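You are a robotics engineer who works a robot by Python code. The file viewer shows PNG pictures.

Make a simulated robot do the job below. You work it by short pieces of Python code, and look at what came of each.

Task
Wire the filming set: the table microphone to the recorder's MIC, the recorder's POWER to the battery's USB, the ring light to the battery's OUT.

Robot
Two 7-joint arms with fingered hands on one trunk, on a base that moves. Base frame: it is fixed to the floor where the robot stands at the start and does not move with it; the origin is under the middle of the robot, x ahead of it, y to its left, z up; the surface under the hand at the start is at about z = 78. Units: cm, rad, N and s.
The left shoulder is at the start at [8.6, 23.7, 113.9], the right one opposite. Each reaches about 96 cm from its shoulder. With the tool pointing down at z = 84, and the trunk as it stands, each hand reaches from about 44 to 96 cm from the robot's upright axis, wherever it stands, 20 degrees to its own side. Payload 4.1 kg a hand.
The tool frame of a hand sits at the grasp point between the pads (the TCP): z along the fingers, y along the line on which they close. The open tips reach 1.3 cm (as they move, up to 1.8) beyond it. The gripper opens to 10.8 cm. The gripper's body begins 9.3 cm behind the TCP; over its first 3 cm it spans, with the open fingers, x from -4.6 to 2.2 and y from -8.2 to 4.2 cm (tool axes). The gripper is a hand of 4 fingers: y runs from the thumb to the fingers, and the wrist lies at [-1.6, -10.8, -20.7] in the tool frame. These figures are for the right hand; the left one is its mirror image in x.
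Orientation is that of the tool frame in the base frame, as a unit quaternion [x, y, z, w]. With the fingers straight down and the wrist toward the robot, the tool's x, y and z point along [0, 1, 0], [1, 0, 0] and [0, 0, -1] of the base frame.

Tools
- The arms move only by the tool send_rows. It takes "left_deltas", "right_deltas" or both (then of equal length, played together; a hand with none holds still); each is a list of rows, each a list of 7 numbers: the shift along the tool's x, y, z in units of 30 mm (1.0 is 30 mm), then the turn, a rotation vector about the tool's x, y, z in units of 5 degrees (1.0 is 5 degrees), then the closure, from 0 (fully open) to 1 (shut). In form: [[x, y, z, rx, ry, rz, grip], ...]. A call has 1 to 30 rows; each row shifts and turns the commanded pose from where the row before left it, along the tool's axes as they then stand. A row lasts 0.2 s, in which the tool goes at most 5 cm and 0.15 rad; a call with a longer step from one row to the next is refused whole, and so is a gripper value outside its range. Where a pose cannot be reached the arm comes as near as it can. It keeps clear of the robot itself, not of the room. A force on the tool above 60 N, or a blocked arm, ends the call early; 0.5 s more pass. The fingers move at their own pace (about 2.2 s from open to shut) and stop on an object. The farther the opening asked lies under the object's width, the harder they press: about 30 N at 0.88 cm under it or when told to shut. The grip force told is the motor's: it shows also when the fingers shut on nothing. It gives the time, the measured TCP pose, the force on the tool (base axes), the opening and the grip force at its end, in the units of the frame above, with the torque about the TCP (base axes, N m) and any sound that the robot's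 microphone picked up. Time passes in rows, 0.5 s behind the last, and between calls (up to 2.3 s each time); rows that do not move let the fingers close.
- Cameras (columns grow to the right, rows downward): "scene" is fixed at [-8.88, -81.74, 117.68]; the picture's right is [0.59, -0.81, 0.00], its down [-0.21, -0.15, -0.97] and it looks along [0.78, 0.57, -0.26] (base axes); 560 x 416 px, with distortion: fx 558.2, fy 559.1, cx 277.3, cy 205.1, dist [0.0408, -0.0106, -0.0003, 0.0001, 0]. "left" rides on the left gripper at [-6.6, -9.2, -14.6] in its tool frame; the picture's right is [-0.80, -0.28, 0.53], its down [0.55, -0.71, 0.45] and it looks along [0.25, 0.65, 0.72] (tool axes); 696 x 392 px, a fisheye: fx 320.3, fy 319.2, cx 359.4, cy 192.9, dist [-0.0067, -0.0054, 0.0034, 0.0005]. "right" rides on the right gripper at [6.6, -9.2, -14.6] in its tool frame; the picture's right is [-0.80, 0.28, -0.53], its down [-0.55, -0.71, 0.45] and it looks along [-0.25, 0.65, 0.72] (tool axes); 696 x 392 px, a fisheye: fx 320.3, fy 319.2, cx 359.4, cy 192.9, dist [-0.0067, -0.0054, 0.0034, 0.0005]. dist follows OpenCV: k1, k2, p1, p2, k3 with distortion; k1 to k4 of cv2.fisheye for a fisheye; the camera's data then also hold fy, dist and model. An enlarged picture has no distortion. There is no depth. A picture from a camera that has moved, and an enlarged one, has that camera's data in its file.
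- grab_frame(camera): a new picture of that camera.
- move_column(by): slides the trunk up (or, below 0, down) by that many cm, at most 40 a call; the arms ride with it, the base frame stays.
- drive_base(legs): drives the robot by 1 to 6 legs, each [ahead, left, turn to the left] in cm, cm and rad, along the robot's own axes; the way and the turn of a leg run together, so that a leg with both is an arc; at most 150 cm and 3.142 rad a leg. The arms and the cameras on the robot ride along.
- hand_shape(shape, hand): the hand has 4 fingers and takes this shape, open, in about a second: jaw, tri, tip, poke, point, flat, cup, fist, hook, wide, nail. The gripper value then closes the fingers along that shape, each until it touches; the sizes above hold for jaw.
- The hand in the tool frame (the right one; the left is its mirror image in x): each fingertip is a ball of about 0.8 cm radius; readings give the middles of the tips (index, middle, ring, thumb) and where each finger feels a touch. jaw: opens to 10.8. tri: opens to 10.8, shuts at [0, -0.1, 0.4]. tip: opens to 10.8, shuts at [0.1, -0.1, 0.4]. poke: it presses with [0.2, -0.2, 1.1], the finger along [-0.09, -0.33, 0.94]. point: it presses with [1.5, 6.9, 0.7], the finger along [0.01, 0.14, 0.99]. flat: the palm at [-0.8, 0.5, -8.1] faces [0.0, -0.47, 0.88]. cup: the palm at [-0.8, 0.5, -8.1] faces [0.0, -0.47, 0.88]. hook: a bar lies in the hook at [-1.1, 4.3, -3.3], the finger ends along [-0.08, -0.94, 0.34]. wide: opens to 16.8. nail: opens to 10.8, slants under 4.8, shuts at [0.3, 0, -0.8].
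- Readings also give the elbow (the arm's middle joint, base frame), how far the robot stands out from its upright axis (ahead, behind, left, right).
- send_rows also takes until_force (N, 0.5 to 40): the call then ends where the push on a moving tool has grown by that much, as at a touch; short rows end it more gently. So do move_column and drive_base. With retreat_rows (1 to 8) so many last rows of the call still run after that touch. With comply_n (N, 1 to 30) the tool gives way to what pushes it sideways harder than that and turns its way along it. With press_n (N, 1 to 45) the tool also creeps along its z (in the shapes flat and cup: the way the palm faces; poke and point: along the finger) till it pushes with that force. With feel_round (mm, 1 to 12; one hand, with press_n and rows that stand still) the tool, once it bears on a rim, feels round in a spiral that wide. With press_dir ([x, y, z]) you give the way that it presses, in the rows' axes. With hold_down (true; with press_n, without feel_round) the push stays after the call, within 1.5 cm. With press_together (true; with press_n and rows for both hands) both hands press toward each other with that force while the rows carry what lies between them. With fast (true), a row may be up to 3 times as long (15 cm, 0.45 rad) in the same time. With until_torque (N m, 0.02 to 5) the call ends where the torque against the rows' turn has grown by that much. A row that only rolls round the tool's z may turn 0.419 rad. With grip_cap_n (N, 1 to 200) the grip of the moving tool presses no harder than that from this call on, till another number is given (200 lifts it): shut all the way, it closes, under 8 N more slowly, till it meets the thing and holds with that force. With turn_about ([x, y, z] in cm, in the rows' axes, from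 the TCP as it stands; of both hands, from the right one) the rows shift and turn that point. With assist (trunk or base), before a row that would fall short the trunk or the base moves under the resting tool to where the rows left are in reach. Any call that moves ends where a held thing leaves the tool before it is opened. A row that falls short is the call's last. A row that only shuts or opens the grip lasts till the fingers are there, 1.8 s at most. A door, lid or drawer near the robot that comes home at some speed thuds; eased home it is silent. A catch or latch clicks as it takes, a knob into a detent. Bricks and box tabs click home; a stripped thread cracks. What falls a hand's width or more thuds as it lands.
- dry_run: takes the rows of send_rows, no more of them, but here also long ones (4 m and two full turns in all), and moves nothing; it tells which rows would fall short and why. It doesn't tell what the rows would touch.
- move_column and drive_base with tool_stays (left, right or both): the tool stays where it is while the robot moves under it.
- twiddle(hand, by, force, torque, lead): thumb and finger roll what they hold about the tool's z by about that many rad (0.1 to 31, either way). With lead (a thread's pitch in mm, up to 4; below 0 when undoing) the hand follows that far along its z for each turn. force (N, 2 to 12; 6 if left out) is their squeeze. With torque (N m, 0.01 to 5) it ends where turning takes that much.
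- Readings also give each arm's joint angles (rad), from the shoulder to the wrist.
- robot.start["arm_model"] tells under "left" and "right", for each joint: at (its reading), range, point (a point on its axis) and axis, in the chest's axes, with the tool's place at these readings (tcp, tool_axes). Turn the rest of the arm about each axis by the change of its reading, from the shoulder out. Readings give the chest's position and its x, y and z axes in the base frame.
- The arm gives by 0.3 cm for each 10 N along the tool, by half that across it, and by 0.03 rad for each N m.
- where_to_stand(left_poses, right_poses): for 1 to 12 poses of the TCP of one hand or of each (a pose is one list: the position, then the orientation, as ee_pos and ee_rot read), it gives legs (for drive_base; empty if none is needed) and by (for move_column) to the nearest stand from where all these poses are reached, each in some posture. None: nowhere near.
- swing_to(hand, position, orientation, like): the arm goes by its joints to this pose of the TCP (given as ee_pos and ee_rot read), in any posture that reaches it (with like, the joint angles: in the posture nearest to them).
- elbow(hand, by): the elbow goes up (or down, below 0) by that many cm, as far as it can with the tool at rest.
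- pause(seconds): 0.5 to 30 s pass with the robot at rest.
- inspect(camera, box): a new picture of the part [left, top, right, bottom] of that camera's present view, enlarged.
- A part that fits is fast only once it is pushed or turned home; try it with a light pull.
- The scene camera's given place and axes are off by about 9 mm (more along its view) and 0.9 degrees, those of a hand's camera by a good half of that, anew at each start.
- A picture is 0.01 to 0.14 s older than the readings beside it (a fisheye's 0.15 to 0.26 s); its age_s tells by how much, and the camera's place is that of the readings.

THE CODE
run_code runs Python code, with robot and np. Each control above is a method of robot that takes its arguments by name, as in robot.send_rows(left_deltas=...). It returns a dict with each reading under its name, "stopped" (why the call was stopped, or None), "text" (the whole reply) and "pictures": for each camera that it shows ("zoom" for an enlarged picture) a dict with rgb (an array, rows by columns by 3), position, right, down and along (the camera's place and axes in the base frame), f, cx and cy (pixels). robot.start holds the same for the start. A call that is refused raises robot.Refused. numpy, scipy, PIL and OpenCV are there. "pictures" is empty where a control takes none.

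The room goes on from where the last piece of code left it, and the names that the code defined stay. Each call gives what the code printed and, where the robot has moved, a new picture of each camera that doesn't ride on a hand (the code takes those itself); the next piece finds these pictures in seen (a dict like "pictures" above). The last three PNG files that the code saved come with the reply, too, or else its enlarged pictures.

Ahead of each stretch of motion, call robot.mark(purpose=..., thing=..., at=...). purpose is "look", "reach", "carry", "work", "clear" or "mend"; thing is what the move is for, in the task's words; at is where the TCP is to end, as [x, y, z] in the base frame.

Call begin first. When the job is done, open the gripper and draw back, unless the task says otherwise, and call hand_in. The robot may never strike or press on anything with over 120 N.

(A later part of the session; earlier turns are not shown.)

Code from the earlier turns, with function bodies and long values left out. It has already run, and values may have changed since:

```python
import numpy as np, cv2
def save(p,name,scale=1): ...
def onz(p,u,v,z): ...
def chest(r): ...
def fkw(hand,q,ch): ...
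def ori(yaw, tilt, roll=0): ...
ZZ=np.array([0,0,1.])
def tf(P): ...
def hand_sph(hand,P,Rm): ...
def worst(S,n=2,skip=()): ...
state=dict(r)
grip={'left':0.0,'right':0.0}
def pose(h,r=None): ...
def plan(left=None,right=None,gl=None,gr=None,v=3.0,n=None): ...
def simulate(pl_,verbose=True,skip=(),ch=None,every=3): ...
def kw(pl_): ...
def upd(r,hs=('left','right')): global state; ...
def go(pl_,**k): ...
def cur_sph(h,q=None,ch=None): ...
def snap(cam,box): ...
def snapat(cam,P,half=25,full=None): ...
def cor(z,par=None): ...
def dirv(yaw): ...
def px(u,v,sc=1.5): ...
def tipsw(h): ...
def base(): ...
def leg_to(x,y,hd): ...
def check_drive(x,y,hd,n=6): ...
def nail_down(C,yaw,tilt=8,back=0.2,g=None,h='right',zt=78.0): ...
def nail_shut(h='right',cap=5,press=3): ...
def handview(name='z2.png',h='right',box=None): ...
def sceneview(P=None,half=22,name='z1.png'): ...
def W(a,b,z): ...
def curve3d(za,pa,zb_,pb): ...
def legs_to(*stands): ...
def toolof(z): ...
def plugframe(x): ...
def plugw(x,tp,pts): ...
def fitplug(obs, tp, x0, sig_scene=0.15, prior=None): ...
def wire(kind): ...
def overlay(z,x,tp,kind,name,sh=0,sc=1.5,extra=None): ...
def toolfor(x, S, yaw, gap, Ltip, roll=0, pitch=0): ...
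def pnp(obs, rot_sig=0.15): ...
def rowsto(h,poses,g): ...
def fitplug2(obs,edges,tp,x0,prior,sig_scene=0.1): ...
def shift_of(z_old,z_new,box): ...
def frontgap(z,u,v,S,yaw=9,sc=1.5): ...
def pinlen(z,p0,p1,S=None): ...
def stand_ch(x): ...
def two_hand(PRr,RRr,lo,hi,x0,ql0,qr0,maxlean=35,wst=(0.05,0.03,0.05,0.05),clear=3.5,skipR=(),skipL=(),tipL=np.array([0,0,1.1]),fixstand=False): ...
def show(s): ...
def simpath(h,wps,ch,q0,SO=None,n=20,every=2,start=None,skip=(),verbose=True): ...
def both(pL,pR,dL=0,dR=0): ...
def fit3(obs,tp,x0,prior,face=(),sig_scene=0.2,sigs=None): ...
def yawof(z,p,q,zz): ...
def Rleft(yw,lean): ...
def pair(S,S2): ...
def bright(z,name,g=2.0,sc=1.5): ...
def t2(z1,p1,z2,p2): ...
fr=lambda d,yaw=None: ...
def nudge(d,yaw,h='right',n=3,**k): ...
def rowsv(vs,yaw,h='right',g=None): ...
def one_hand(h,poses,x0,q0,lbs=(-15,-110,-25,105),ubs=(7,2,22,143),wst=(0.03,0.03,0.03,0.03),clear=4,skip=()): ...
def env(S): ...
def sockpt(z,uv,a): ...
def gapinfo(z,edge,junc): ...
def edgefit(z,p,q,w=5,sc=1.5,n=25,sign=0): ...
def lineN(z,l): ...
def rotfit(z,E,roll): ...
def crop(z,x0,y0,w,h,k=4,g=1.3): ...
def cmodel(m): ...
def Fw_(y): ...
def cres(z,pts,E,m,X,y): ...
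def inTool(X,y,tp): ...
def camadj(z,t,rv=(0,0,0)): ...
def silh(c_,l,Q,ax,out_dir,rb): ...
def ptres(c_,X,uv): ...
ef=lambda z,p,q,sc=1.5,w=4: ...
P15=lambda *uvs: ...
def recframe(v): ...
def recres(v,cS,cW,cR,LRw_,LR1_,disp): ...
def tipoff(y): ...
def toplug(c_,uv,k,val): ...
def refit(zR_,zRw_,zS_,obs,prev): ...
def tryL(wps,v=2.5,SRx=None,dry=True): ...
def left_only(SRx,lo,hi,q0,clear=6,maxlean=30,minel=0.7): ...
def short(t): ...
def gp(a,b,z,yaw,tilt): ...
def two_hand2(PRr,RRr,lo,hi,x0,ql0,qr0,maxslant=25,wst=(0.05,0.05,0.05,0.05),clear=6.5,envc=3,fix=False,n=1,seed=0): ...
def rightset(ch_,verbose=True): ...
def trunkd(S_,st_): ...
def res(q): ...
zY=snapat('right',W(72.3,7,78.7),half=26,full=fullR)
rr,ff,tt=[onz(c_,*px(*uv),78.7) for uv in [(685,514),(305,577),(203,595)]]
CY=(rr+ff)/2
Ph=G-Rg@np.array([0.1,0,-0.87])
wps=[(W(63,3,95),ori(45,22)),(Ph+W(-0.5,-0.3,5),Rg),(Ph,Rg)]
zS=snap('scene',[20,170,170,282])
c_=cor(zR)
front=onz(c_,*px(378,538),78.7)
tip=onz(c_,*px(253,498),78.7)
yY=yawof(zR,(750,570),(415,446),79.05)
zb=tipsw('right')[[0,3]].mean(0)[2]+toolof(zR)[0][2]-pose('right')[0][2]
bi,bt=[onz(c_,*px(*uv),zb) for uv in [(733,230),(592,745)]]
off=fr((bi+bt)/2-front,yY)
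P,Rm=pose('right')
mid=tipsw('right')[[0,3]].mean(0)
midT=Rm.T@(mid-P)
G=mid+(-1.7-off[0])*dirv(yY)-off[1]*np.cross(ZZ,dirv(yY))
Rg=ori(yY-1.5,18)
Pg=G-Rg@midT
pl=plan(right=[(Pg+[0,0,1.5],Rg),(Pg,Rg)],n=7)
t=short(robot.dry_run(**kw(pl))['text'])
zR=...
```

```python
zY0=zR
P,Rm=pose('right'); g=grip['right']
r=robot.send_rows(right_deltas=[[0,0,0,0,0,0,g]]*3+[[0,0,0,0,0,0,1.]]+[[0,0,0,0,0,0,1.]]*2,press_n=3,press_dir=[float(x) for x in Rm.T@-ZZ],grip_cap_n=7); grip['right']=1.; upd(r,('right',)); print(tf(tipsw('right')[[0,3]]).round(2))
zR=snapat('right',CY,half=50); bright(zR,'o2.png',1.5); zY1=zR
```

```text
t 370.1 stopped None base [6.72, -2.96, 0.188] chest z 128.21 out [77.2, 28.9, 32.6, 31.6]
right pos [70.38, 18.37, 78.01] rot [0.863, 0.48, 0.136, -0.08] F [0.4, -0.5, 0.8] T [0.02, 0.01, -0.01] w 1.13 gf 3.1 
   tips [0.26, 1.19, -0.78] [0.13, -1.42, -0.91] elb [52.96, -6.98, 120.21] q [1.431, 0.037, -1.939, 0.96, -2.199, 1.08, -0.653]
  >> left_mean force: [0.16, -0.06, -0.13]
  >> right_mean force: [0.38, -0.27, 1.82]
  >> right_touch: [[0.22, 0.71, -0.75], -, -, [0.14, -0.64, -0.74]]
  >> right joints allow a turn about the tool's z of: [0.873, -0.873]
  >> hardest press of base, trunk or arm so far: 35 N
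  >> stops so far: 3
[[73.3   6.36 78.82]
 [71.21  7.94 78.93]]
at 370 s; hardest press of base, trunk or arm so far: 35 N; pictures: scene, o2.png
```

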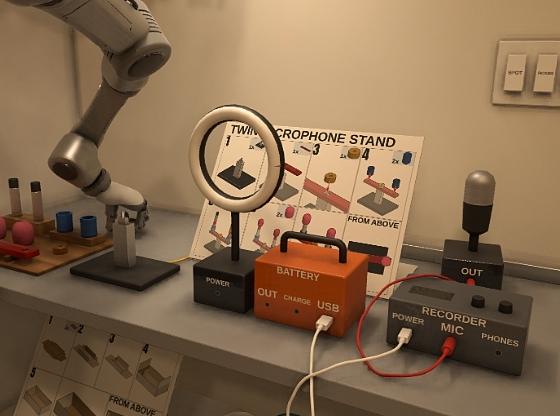

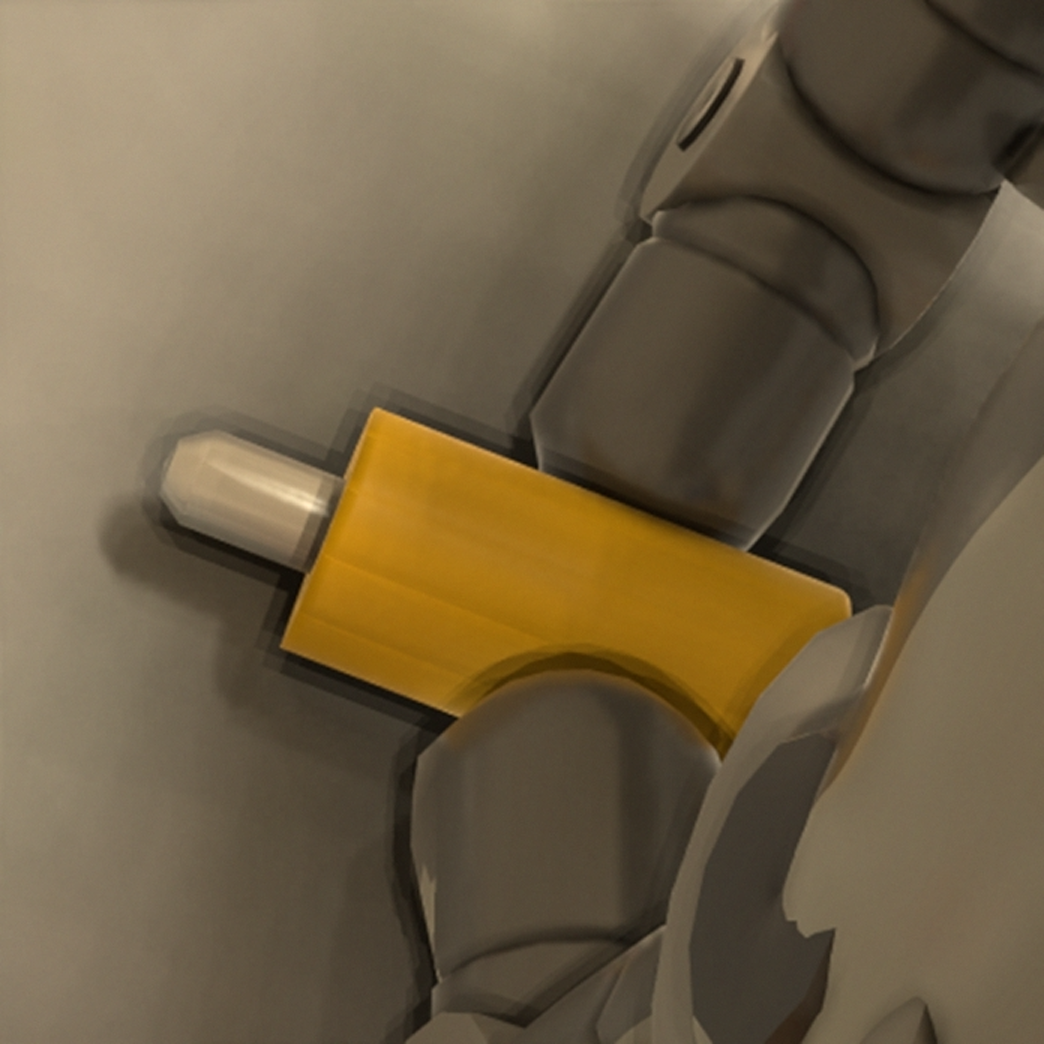

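```python
P,Rm=pose('right'); ch=chest(state)
def gpt(a,b,z,yaw,tilt): return gp(a,b,z,yaw,tilt)
w1=[(P+[0,0,2.5],Rm),gpt(71.5,6,88,54,28),gpt(70,4.5,104,44,55),gpt(68,4,122,32,78)]
pl=plan(right=w1,n=30); qs=simulate(pl,every=3,skip=('table',)); print(short(robot.dry_run(**kw(pl))['text']))
stB=np.array([-8,-5,11,128.2]); chB=stand_ch(stB); SLb=cur_sph('left',np.array(state['left_joint angles']),chB)
print('after drive',tf(fkw('right',qs['right'],chB)[0]).round(1))
w3=[gpt(49,-14,119,20,68),gpt(45,-30,107,12,50),gpt(44,-40,93,9,32),gpt(44.3,-42.8,84,9,24)]
simpath('right',w3,chB,qs['right'],SO=SLb,n=24,every=3,skip=('table',))
```

```text
0  r [70. 18. 78.] e0.0 elb[ 53.  -7. 120.] [(1.7, 'cup1', 11), (2.9, 'board', 9)] LR 24.5
3  r [70. 18. 81.] e0.0 elb[ 54.  -8. 123.] [(3.4, 'cup1', 10), (4.7, 'board', 9)] LR 21.6
6  r [70. 17. 86.] e0.0 elb[ 55.  -9. 127.] [(5.1, 'cup1', 10), (7.4, 'cup2', 10)] LR 18.2
9  r [70. 17. 91.] e0.0 elb[ 56. -11. 130.] [(7.8, 'cup1', 9), (9.9, 'cup2', 9)] LR 15.7
12  r [69. 16. 95.] e0.0 elb[ 56. -12. 132.] [(11.5, 'cup1', 9), (13.3, 'cup2', 9)] LR 13.9
15  r [ 69.  16. 100.] e0.0 elb[ 56. -12. 135.] [(15.5, 'cup1', 6), (15.8, 'card', 7)] LR 12.5
18  r [ 69.  16. 105.] e0.0 elb[ 56. -13. 137.] [(16.9, 'card', 7), (18.5, 'post', 12)] LR 11.2
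21  r [ 68.  15. 110.] e0.0 elb[ 56. -12. 139.] [(18.3, 'card', 7), (20.8, 'wall', 0)] LR 9.9
24  r [ 68.  15. 114.] e0.0 elb[ 55. -12. 141.] [(20.1, 'card', 7), (21.5, 'wall', 0)] LR 8.8
27  r [ 67.  15. 119.] e0.0 elb[ 54. -12. 143.] [(22.2, 'wall', 0), (22.5, 'card', 7)] LR 8.0
30  r [ 67.  15. 122.] e0.0 elb[ 54. -12. 144.] [(21.9, 'lamp', 22), (22.7, 'wall', 0)] LR 7.5
q end {'right': array([ 1.96,  0.36, -1.68,  1.87, -2.46,  1.91,  0.47])}
OK
after drive [ 54.6   2.9 122. ]
0 [ 55.   3. 122.] e0.0 elb [ 37. -21. 145.] [(25.7, 'ring', 8), (26.5, 'lamp', 22)] LR 7.3 [ 1.96  0.36 -1.68  1.87 -2.46  1.91  0.47]
3 [ 53.  -3. 121.] e0.0 elb [ 37. -25. 145.] [(21.4, 'ring', 7), (25.9, 'lamp', 22)] LR 9.2 [ 1.94  0.45 -1.69  2.   -2.38  1.99  0.52]
6 [ 50. -12. 119.] e0.0 elb [ 37. -30. 146.] [(15.2, 'ring', 7), (25.2, 'lamp', 22)] LR 12.4 [ 1.95  0.57 -1.77  2.15 -2.25  2.    0.61]
9 [ 48. -20. 116.] e0.0 elb [ 37. -35. 145.] [(9.9, 'ring', 0), (23.6, 'ringpole', 7)] LR 17.5 [ 1.89  0.71 -1.83  2.27 -2.22  1.98  0.63]
12 [ 46. -26. 110.] e0.0 elb [ 36. -41. 142.] [(6.3, 'ring', 0), (18.1, 'ringpole', 0)] LR 22.9 [ 1.8   0.83 -1.92  2.33 -2.25  1.9   0.62]
15 [ 45. -33. 104.] e0.0 elb [ 35. -46. 140.] [(7.8, 'ring', 0), (13.0, 'ringpole', 0)] LR 28.4 [ 1.71  0.94 -2.03  2.31 -2.32  1.76  0.53]
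18 [ 45. -38.  96.] e0.0 elb [ 33. -49. 137.] [(7.5, 'ring', 0), (9.6, 'ringpole', 9)] LR 32.9 [ 1.62  1.01 -2.12  2.2  -2.36  1.58  0.41]
21 [ 44. -42.  88.] e0.0 elb [ 33. -50. 133.] [(3.6, 'bat', 0), (5.4, 'ringbase', 9)] LR 33.4 [ 1.49  1.   -2.17  2.02 -2.36  1.41  0.28]
24 [ 45. -43.  83.] e0.0 elb [ 34. -49. 130.] [(2.8, 'bat', 0), (3.3, 'ringbase', 9)] LR 33.4 [ 1.41  0.96 -2.18  1.88 -2.35  1.31  0.22]
at 370 s; hardest press of base, trunk or arm so far: 35 N; pictures: scene
```

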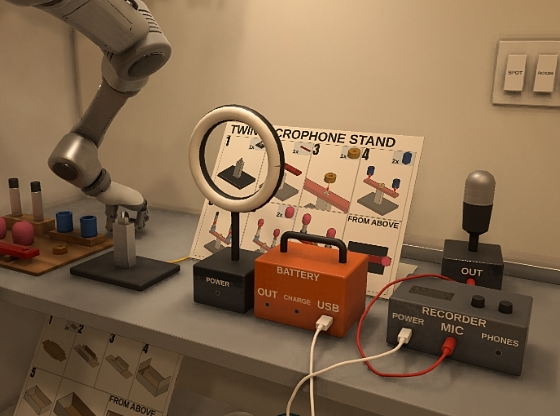

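```python
robot.mark(purpose='carry',thing="yellow lead's first plug to the battery's OUT",at=[float(x) for x in w1[-1][0]])
go(pl,grip_cap_n=10)
P,Rm=pose('right')
zR=snapat('right',P+Rm@[0.3,0,-0.6],half=50); bright(zR,'o2.png',1.2)
fullL=robot.grab_frame(camera='left')['pictures']['left']
zL=snapat('left',W(80,-10,78.5),half=60,full=fullL); bright(zL,'o3.png',1.2,1.0)
```

```text
t 376.6 stopped None base [6.72, -2.96, 0.188] chest z 128.21 out [77.3, 28.9, 32.6, 30.9]
right pos [67.03, 15.14, 121.7] rot [0.746, 0.218, 0.604, -0.174] F [-0.1, 0.0, -1.1] T [0.01, -0.02, -0.02] w 1.11 gf 3.9 
   tips [0.22, 1.19, -0.83] [0.13, -1.42, -0.91] elb [49.52, -7.86, 149.76] q [2.155, 0.278, -1.88, 1.848, -2.267, 1.752, 0.654]
  >> right_touch: [[0.28, 0.71, -0.66], -, -, [0.14, -0.73, -0.71]]
  >> right joints allow a turn about the tool's z of: [4.538, -0.524]
  >> hardest press of base, trunk or arm so far: 35 N
  >> stops so far: 3
  err right [-0.19  0.13  0.02] [-0.22 -0.05  0.41]
at 377 s; hardest press of base, trunk or arm so far: 35 N; pictures: scene, o2.png, o3.png
```

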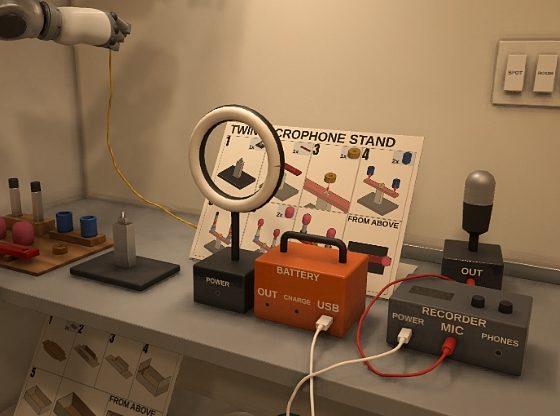

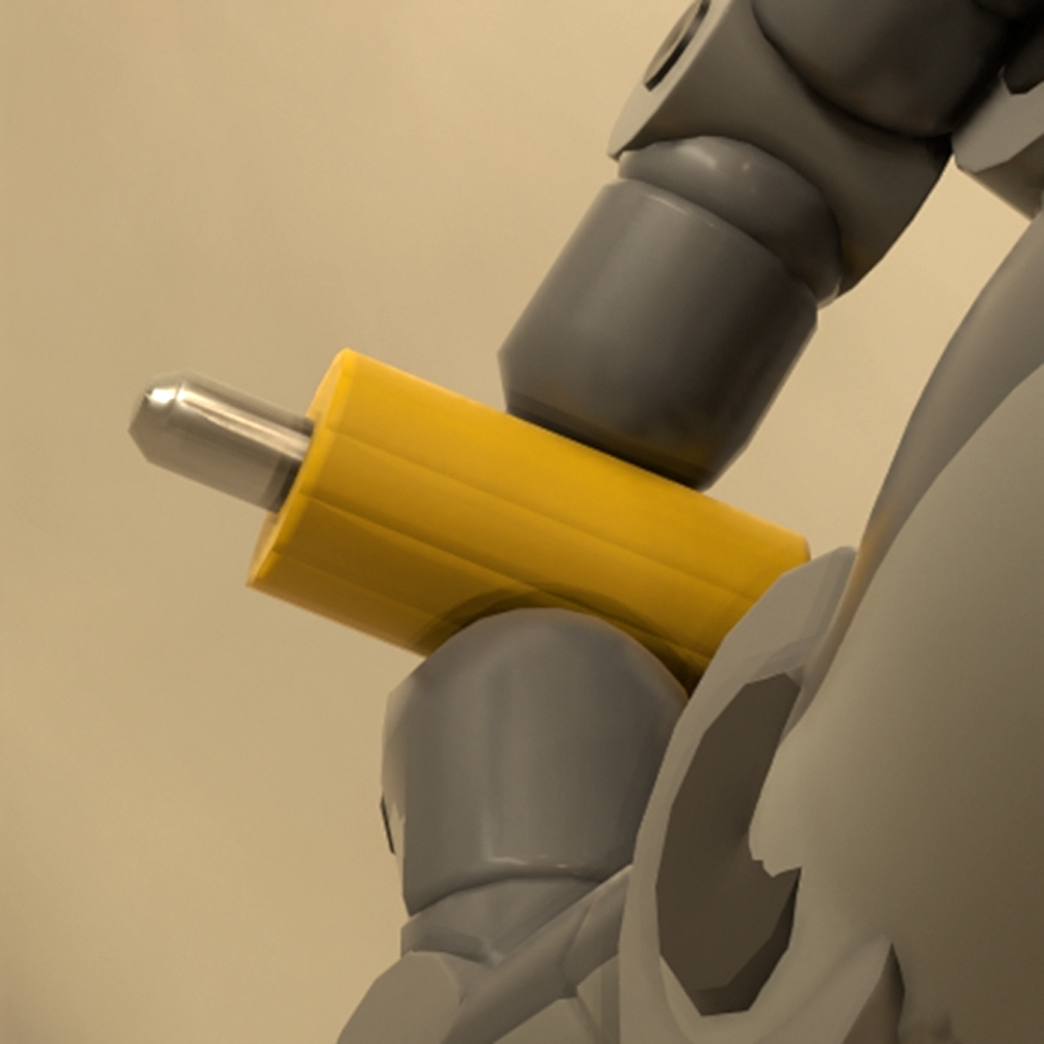

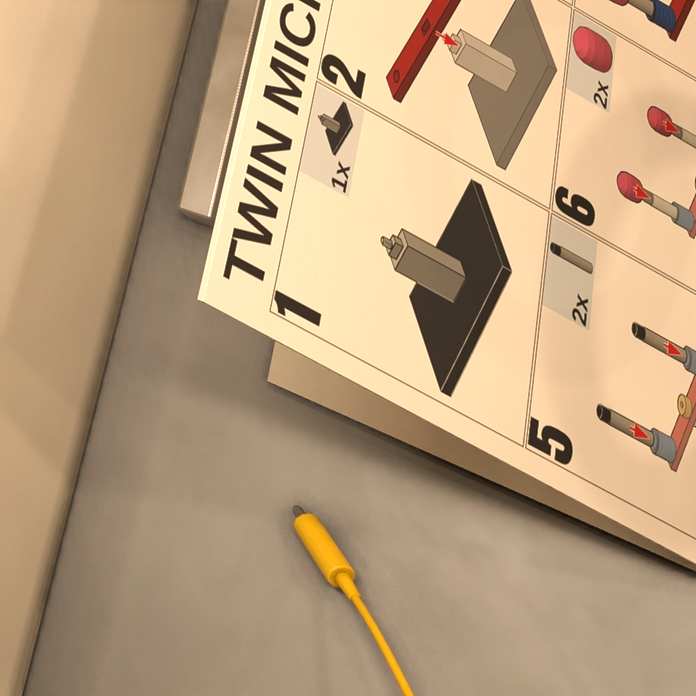

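```python
c_=cor(zL); f2=lambda uv,z=78.7:tf(onz(c_,*px(*uv,1.0),z)).round(1)
print('tip',f2((297,508)),'centre',f2((323,548)),'rear',f2((345,585)),'foot',f2((268,381),78.2))
```

```text
tip [ 81.4 -10.4  78.7] centre [80.1 -9.2 78.7] rear [78.9 -8.1 78.7] foot [ 83.9 -15.8  78.2]
at 377 s; hardest press of base, trunk or arm so far: 35 N; pictures: none, as the robot has not moved
```

```python
r=robot.drive_base(legs=legs_to((-3.8,-5,11))); upd(r)
P,Rm=pose('right'); print(tf(P).round(1),tf([*base()[:2],0]).round(1))
fullL=robot.grab_frame(camera='left')['pictures']['left']
zL=snapat('left',W(74,-6,78.5),half=60,full=fullL); bright(zL,'o3.png',1.2,1.0)
w3=[gpt(54,-10,116,24,70),gpt(47.5,-18.5,107.5,15,58),gpt(43.5,-28,95,10,42),gpt(42.5,-37,86.5,9,28),gpt(44.3,-42.8,82,9,18)]
pl=plan(right=w3,n=30); qs=simulate(pl,every=3,skip=('table',)); print(short(robot.dry_run(**kw(pl))['text']))
```

```text
t 379.2 stopped None base [-3.19, -5.0, 0.195] chest z 128.17 out [77.4, 28.9, 32.6, 30.9]
left pos [70.51, -3.6, 140.03] rot [0.88, 0.462, 0.079, 0.085] F [0.3, 1.0, -0.1] T [-0.01, 0.01, -0.02] w 0.05 gf 0.1 
   tips [-0.28, 0.13, 0.32] [-0.63, -0.3, -4.45] elb [33.97, 28.51, 149.34] q [2.004, 0.59, -1.333, 1.36, 1.583, -0.949, 0.527]
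right pos [57.37, 12.89, 121.61] rot [0.746, 0.219, 0.605, -0.174] F [-0.2, -0.4, -0.3] T [-0.02, -0.01, 0.01] w 1.14 gf 4.0 
   tips [0.38, 1.24, -0.8] [0.13, -1.42, -0.91] elb [39.81, -10.34, 149.6] q [2.154, 0.278, -1.881, 1.845, -2.269, 1.751, 0.653]
  >> right_touch: [[0.27, 0.6, -0.67], -, -, [0.11, -0.71, -0.75]]
  >> hardest press of base, trunk or arm so far: 35 N
  >> stops so far: 3
[ 58.7   3.8 121.6] [-3.9 -4.4  0. ]
0  r [ 57.  13. 122.] e0.0 elb[ 40. -10. 149.] [(22.6, 'lamp', 22), (25.6, 'ring', 8)] LR 6.7
3  r [ 57.   8. 120.] e0.0 elb[ 41. -12. 149.] [(21.3, 'ring', 8), (21.8, 'lamp', 22)] LR 7.0
6  r [ 56.   2. 117.] e0.0 elb[ 43. -15. 149.] [(15.7, 'ring', 7), (21.7, 'lamp', 22)] LR 7.9
9  r [ 54.  -4. 113.] e0.0 elb[ 44. -17. 147.] [(10.3, 'ring', 7), (20.0, 'post', 6)] LR 8.9
12  r [ 51.  -9. 109.] e0.0 elb[ 46. -18. 143.] [(7.3, 'ring', 0), (17.3, 'post', 9)] LR 10.1
15  r [ 49. -13. 104.] e0.0 elb[ 47. -20. 140.] [(5.8, 'ring', 0), (14.4, 'post', 9)] LR 12.6
18  r [ 48. -17.  98.] e0.0 elb[ 48. -23. 136.] [(7.5, 'ring', 0), (11.0, 'ringpole', 0)] LR 16.3
21  r [ 48. -22.  93.] e0.0 elb[ 49. -26. 134.] [(8.3, 'ring', 0), (9.2, 'ringpole', 0)] LR 20.4
24  r [ 48. -27.  88.] e0.0 elb[ 49. -30. 132.] [(5.4, 'bat', 0), (5.9, 'ringbase', 0)] LR 24.4
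27  r [ 49. -32.  83.] e0.0 elb[ 48. -34. 132.] [(4.2, 'bat', 0), (4.4, 'ringbase', 9)] LR 27.9
30  r [ 51. -35.  81.] e0.0 elb[ 48. -36. 131.] [(2.8, 'bat', 0), (3.3, 'ringbase', 9)] LR 29.4
q end {'right': array([ 1.53,  0.79, -2.48,  1.9 , -2.24,  1.13,  0.37])}
OK
at 380 s; hardest press of base, trunk or arm so far: 35 N; pictures: scene, o3.png
```

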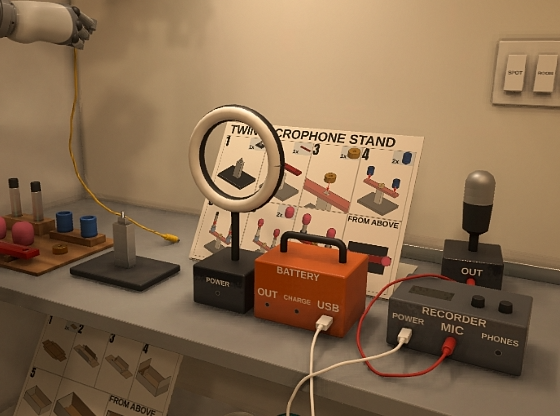

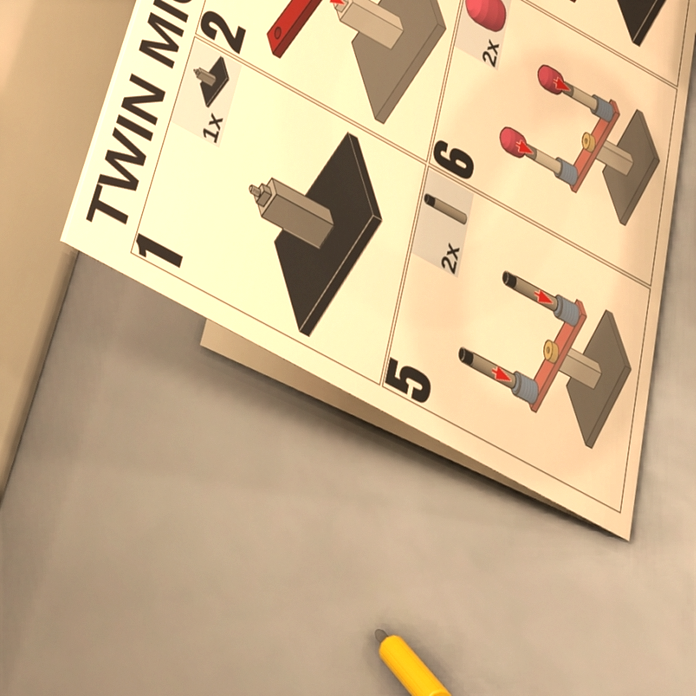

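```python
c_=cor(zL); print('plug2 tip',f2((380,633)),f2((420,680)))
w3[-1]=gpt(44.4,-42.8,81.0,8,18)
pl=plan(right=w3,n=30); t=short(robot.dry_run(**kw(pl))['text']); print(t)
if t=='OK':
    robot.mark(purpose='carry',thing="yellow lead's first plug to the battery's OUT",at=[float(x) for x in w3[-1][0]])
    go(pl)
    zR=snapat('right',W(46.3,-42.8,80.8),half=50); bright(zR,'o1.png',1.4)
    zS=snapat('scene',W(44.5,-42.8,80.8),half=30); bright(zS,'o2.png',1.5)
    fullR=robot.grab_frame(camera='right')['pictures']['right']; save(fullR,'o3.png',1.5)
```

```text
plug2 tip [73.1 -7.3 78.7] [71.3 -6.5 78.7]
OK
t 386.7 stopped None base [-3.16, -4.99, 0.195] chest z 128.7 out [77.3, 28.9, 32.5, 54.1]
right pos [50.71, -35.4, 80.14] rot [0.985, 0.07, 0.155, -0.013] F [0.3, -1.3, 0.2] T [-0.02, 0.03, 0.0] w 0.83 gf 4.7 
   tips [0.35, 1.19, -0.76] [0.11, -1.27, -0.92] elb [45.63, -42.3, 128.45] q [1.372, 0.93, -2.229, 1.89, -2.316, 1.288, 0.229]
  >> right_touch: [[0.21, 0.6, -0.32], -, -, [-0.19, -0.68, -0.15]]
  >> right joints allow a turn about the tool's z of: [6.283, -0.698]
  >> hardest press of base, trunk or arm so far: 35 N
  >> stops so far: 3
  err right [ 0.04 -0.09 -0.01] [0.21 0.13 0.17]
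at 387 s; hardest press of base, trunk or arm so far: 35 N; pictures: scene, o1.png, o2.png, o3.png
```

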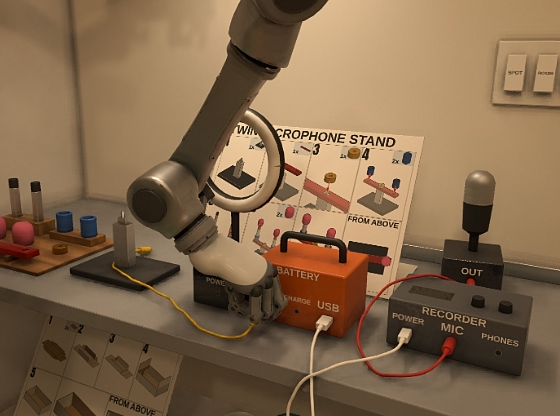

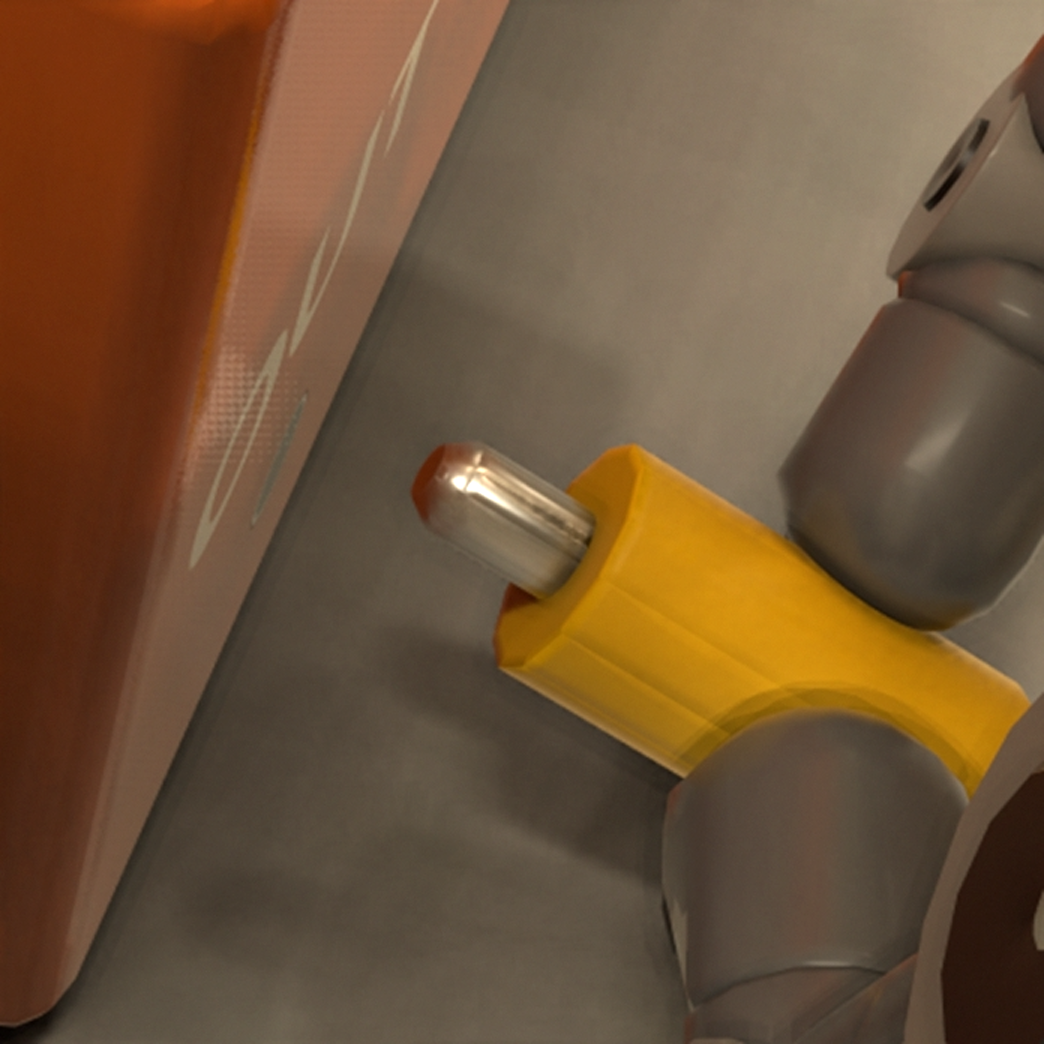

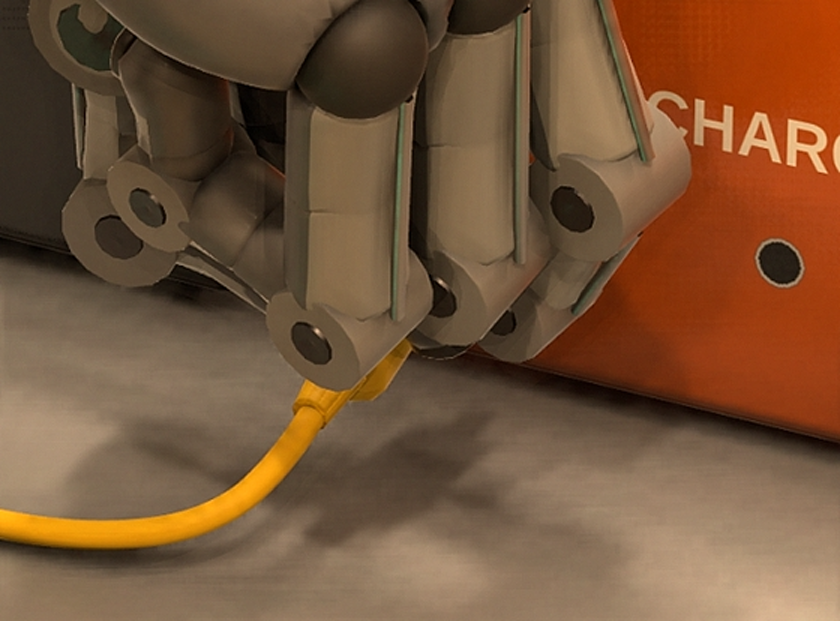

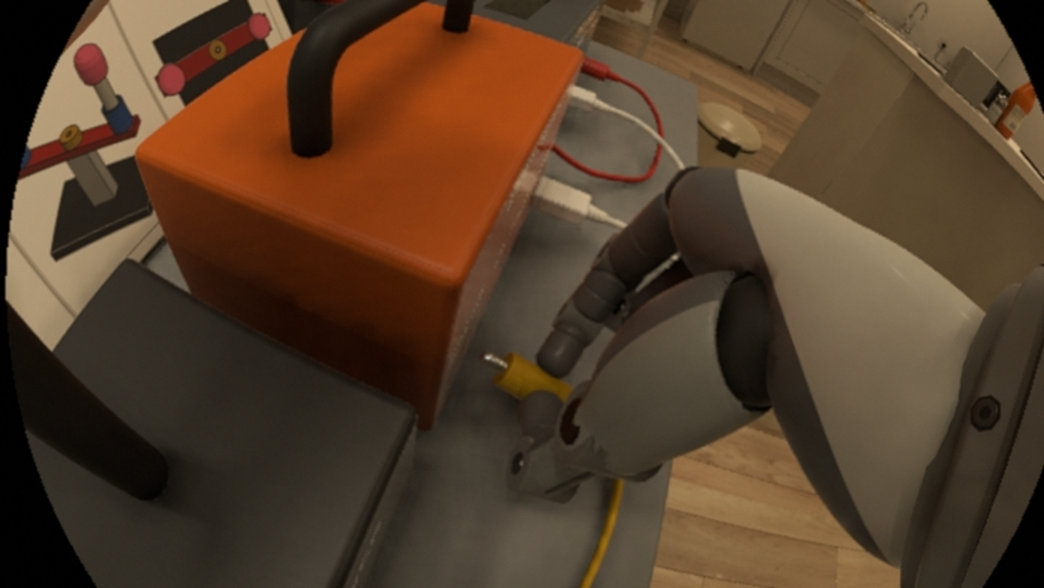

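```python
zS2=snap('scene',[85,215,215,312]); bright(zS2,'o1.png',1.3,2.0)
fullL=robot.grab_frame(camera='left')['pictures']['left']; save(fullL,'o2.png',1.5)
zL=snapat('left',W(60,-8,78.5),half=45,full=fullL); bright(zL,'o3.png',1.2,1.0)
zRy=zR; zSy=zS
```

```text
at 387 s; hardest press of base, trunk or arm so far: 35 N; pictures: o1.png, o2.png, o3.png
```

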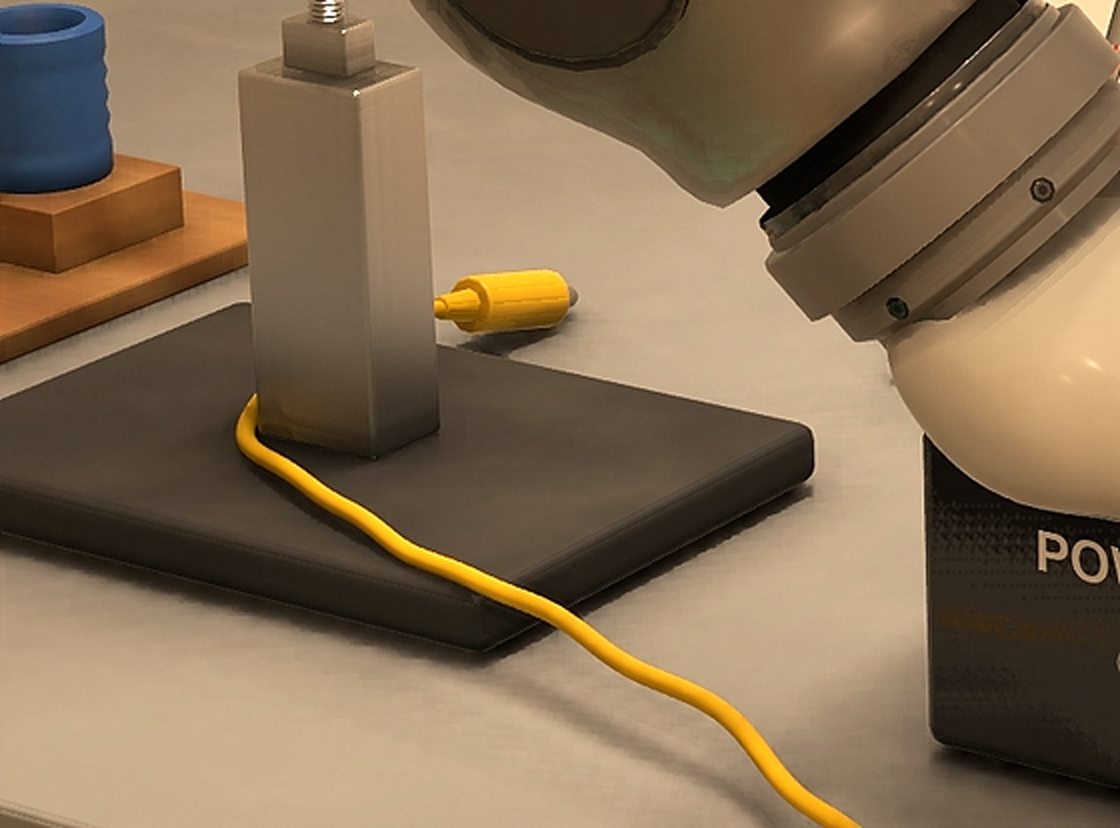

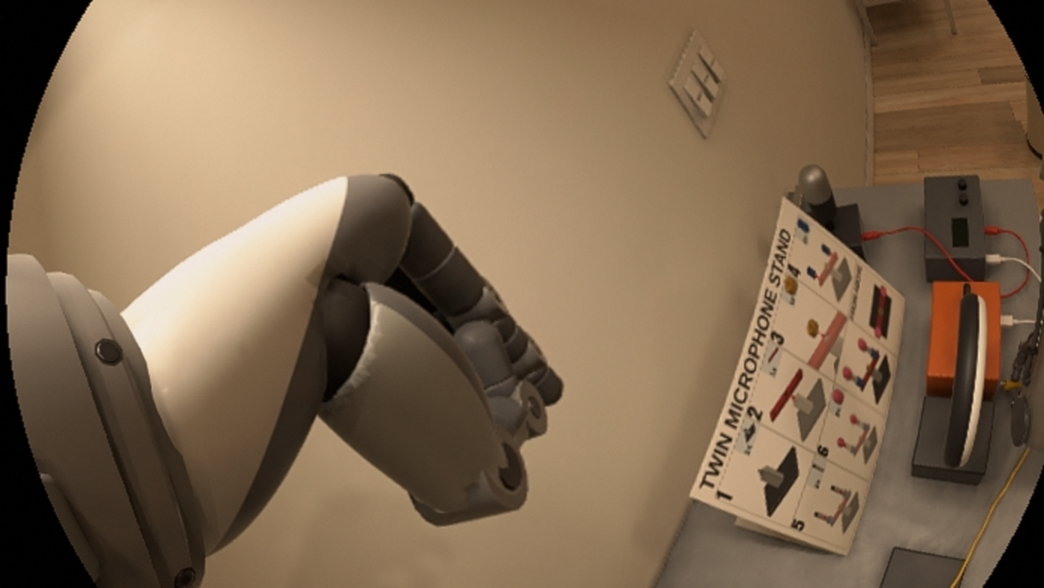

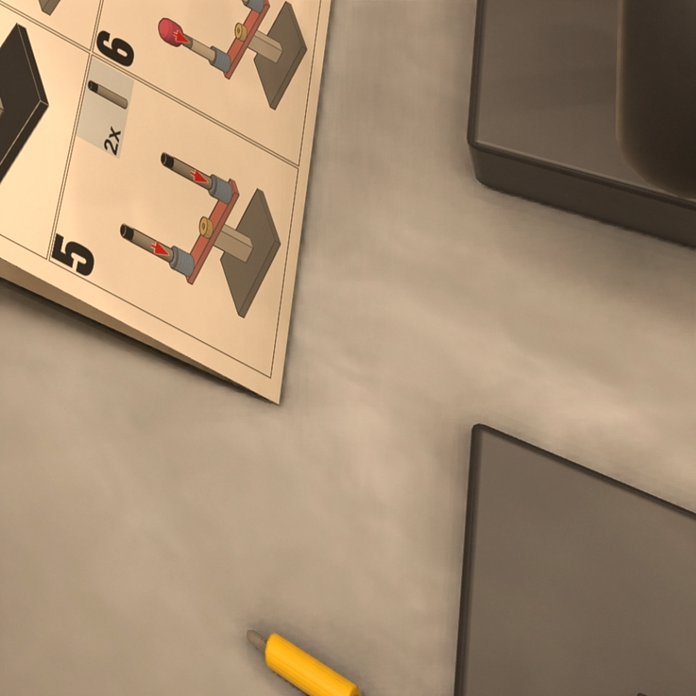

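```python
P,Rm=pose('right')
robot.mark(purpose='mend',thing="level the yellow plug and seat it deeper in the pinch",at=[float(x) for x in P+W(0.2,0,-2.1)])
r=robot.send_rows(right_deltas=rowsv([(0.05,0,-0.3)]*4+[(0,0,-0.15)]*8,9),until_force=4); upd(r,('right',))
print(tf(tipsw('right')[[0,3]]).round(2))
zR=snapat('right',W(45.5,-42.8,78.8),half=50); bright(zR,'o1.png',1.4)
zS=snapat('scene',W(44.5,-42.8,79),half=30); bright(zS,'o2.png',1.5)
```

```text
t 390.0 stopped stopped in row 10 (right hand): the force on the tool changed by as much as was asked; the commanded pose now lies on the row's line, as far along as the tool got base [-3.16, -4.99, 0.195] chest z 128.69 out [77.3, 28.9, 32.5, 53.7]
right pos [50.93, -35.44, 78.49] rot [0.985, 0.07, 0.155, -0.013] F [0.2, 0.3, 0.0] T [0.02, 0.0, -0.01] w 0.84 gf 8.1 
   tips [0.35, 1.19, -0.76] [0.25, -1.25, -0.85] elb [45.27, -41.78, 127.13] q [1.337, 0.908, -2.222, 1.848, -2.33, 1.278, 0.232]
  >> right_touch: [[0.11, 0.59, -0.29], -, -, [-0.24, -0.62, -0.31]]
  >> right joints allow a turn about the tool's z of: [6.283, -0.698]
  >> hardest press of base, trunk or arm so far: 35 N
  >> stops so far: 3
  >> stopped in row 10 (right hand): the force on the tool changed by as much as was asked; the commanded pose now lies on the row's line, as far along as the tool got
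[[ 44.84 -44.17  79.32]
 [ 44.75 -41.72  79.38]]
at 390 s; hardest press of base, trunk or arm so far: 35 N; pictures: scene, o1.png, o2.png
```

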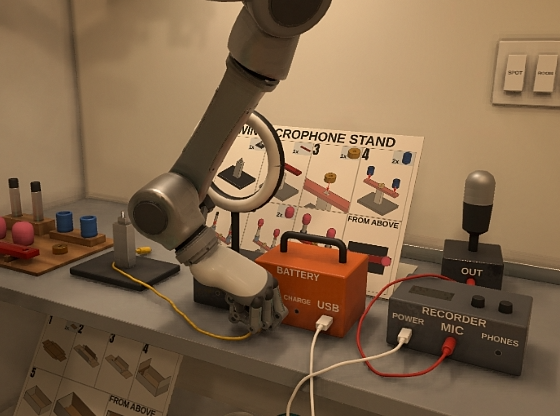

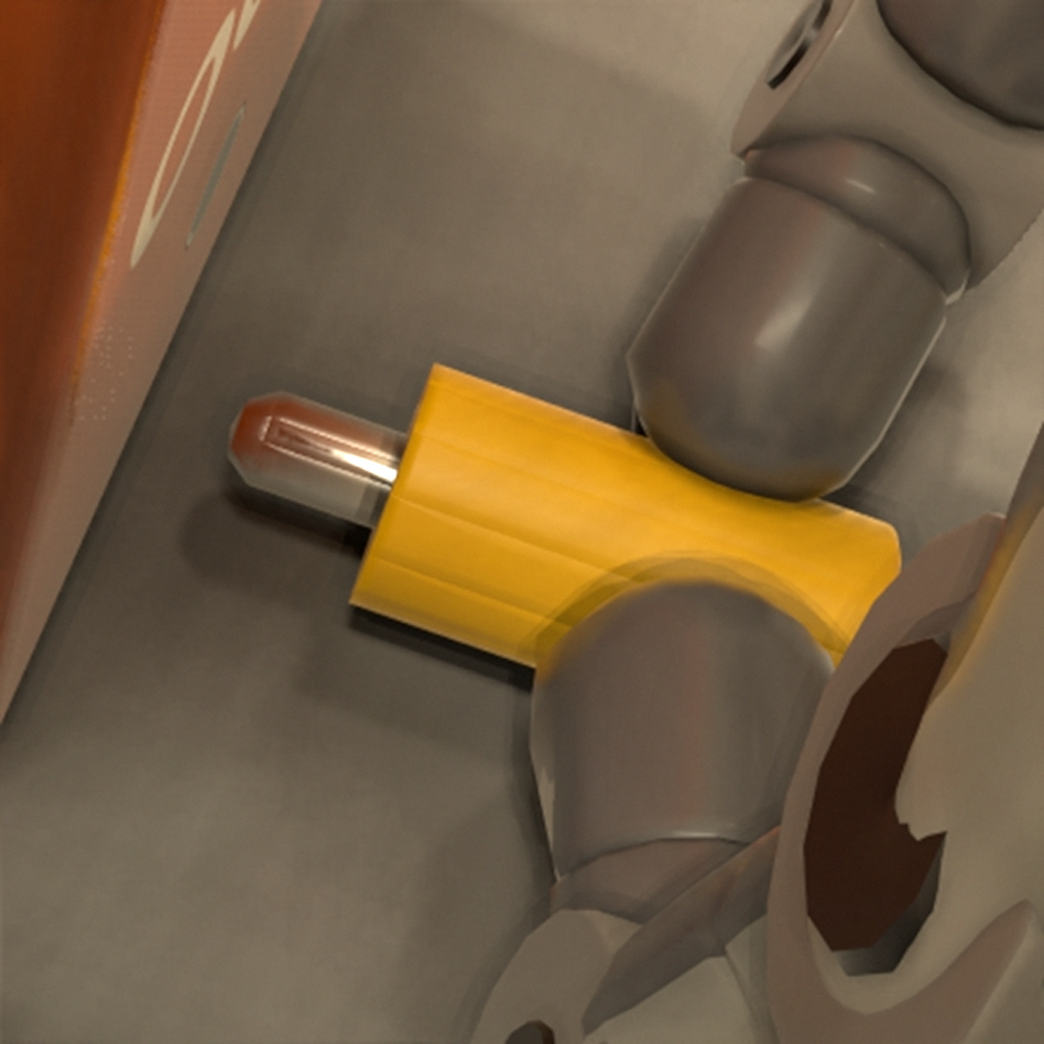

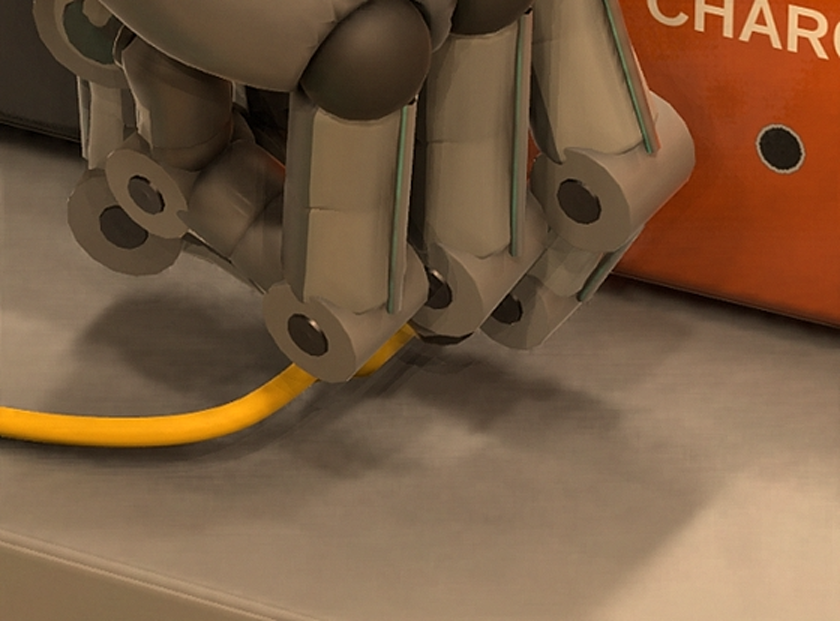

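```python
P,Rm=pose('right'); dn=[float(x) for x in Rm.T@-ZZ]
r=robot.send_rows(right_deltas=[[0,0,0,0,0,0,1.]]*7,press_n=5,press_dir=dn,grip_cap_n=2); upd(r,('right',))
print(tf(tipsw('right')[[0,3]]).round(2))
zR=snapat('right',W(45.5,-42.8,78.8),half=50); bright(zR,'o1.png',1.4)
```

```text
t 391.8 stopped None base [-3.16, -4.99, 0.195] chest z 128.7 out [77.3, 28.9, 32.5, 53.7]
right pos [50.78, -35.56, 78.38] rot [0.985, 0.069, 0.156, -0.012] F [0.5, -0.5, 3.7] T [-0.01, -0.01, -0.03] w 0.81 gf 2.1 
   tips [0.29, 1.12, -0.7] [0.11, -1.29, -0.96] elb [45.7, -41.78, 126.81] q [1.333, 0.906, -2.222, 1.847, -2.332, 1.276, 0.232]
  >> left_mean force: [-0.03, -0.11, -0.07]
  >> right_mean force: [-0.01, -0.05, 4.31]
  >> right_touch: [[0.21, 0.6, -0.47], -, -, [-0.09, -0.54, -0.42]]
  >> right joints allow a turn about the tool's z of: [6.283, -0.698]
  >> hardest press of base, trunk or arm so far: 35 N
  >> stops so far: 3
[[ 44.63 -44.19  79.13]
 [ 44.42 -41.77  79.33]]
at 392 s; hardest press of base, trunk or arm so far: 35 N; pictures: scene, o1.png
```

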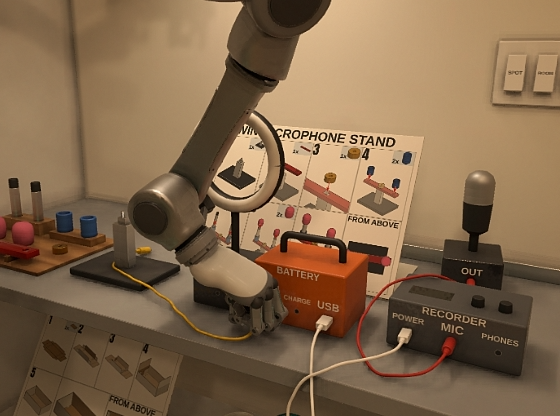

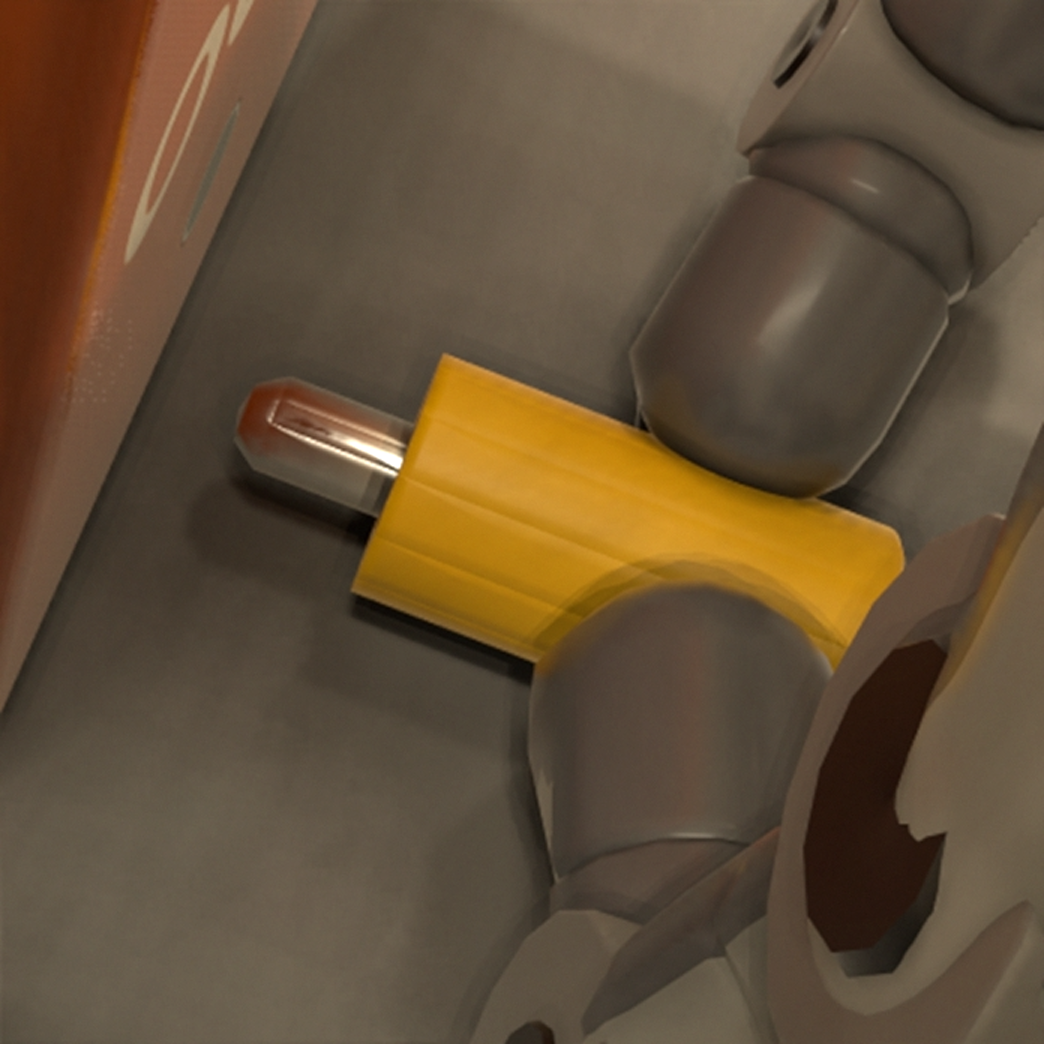

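```python
P,Rm=pose('right'); dn=[float(x) for x in Rm.T@-ZZ]
r=robot.send_rows(right_deltas=[[0,0,0,0,0,0,0.85]]*6+[[0,0,0,0,0,0,1.]]*3,press_n=3.5,press_dir=dn,grip_cap_n=8); upd(r,('right',))
print(tf(tipsw('right')[[0,3]]).round(2))
zR=snapat('right',W(45.5,-42.8,78.8),half=50); bright(zR,'o1.png',1.4)
```

```text
t 394.9 stopped None base [-3.16, -4.99, 0.195] chest z 128.7 out [77.3, 28.9, 32.6, 53.6]
right pos [50.95, -35.29, 77.96] rot [0.985, 0.069, 0.156, -0.013] F [-0.4, 0.2, 2.2] T [0.02, 0.02, 0.03] w 1.21 gf 4.3 
   tips [0.2, 1.3, -0.87] [0.14, -1.38, -0.85] elb [45.59, -41.44, 126.25] q [1.325, 0.899, -2.218, 1.836, -2.334, 1.276, 0.234]
  >> left_mean force: [0.13, -0.03, -0.05]
  >> right_mean force: [0.35, -0.42, 1.47]
  >> right_touch: [[0.24, 0.79, -0.62], -, -, [-0.06, -0.76, -0.61]]
  >> right joints allow a turn about the tool's z of: [6.283, -0.698]
  >> hardest press of base, trunk or arm so far: 35 N
  >> stops so far: 3
[[ 44.7  -44.13  78.84]
 [ 44.7  -41.45  78.82]]
at 395 s; hardest press of base, trunk or arm so far: 35 N; pictures: scene, o1.png
```

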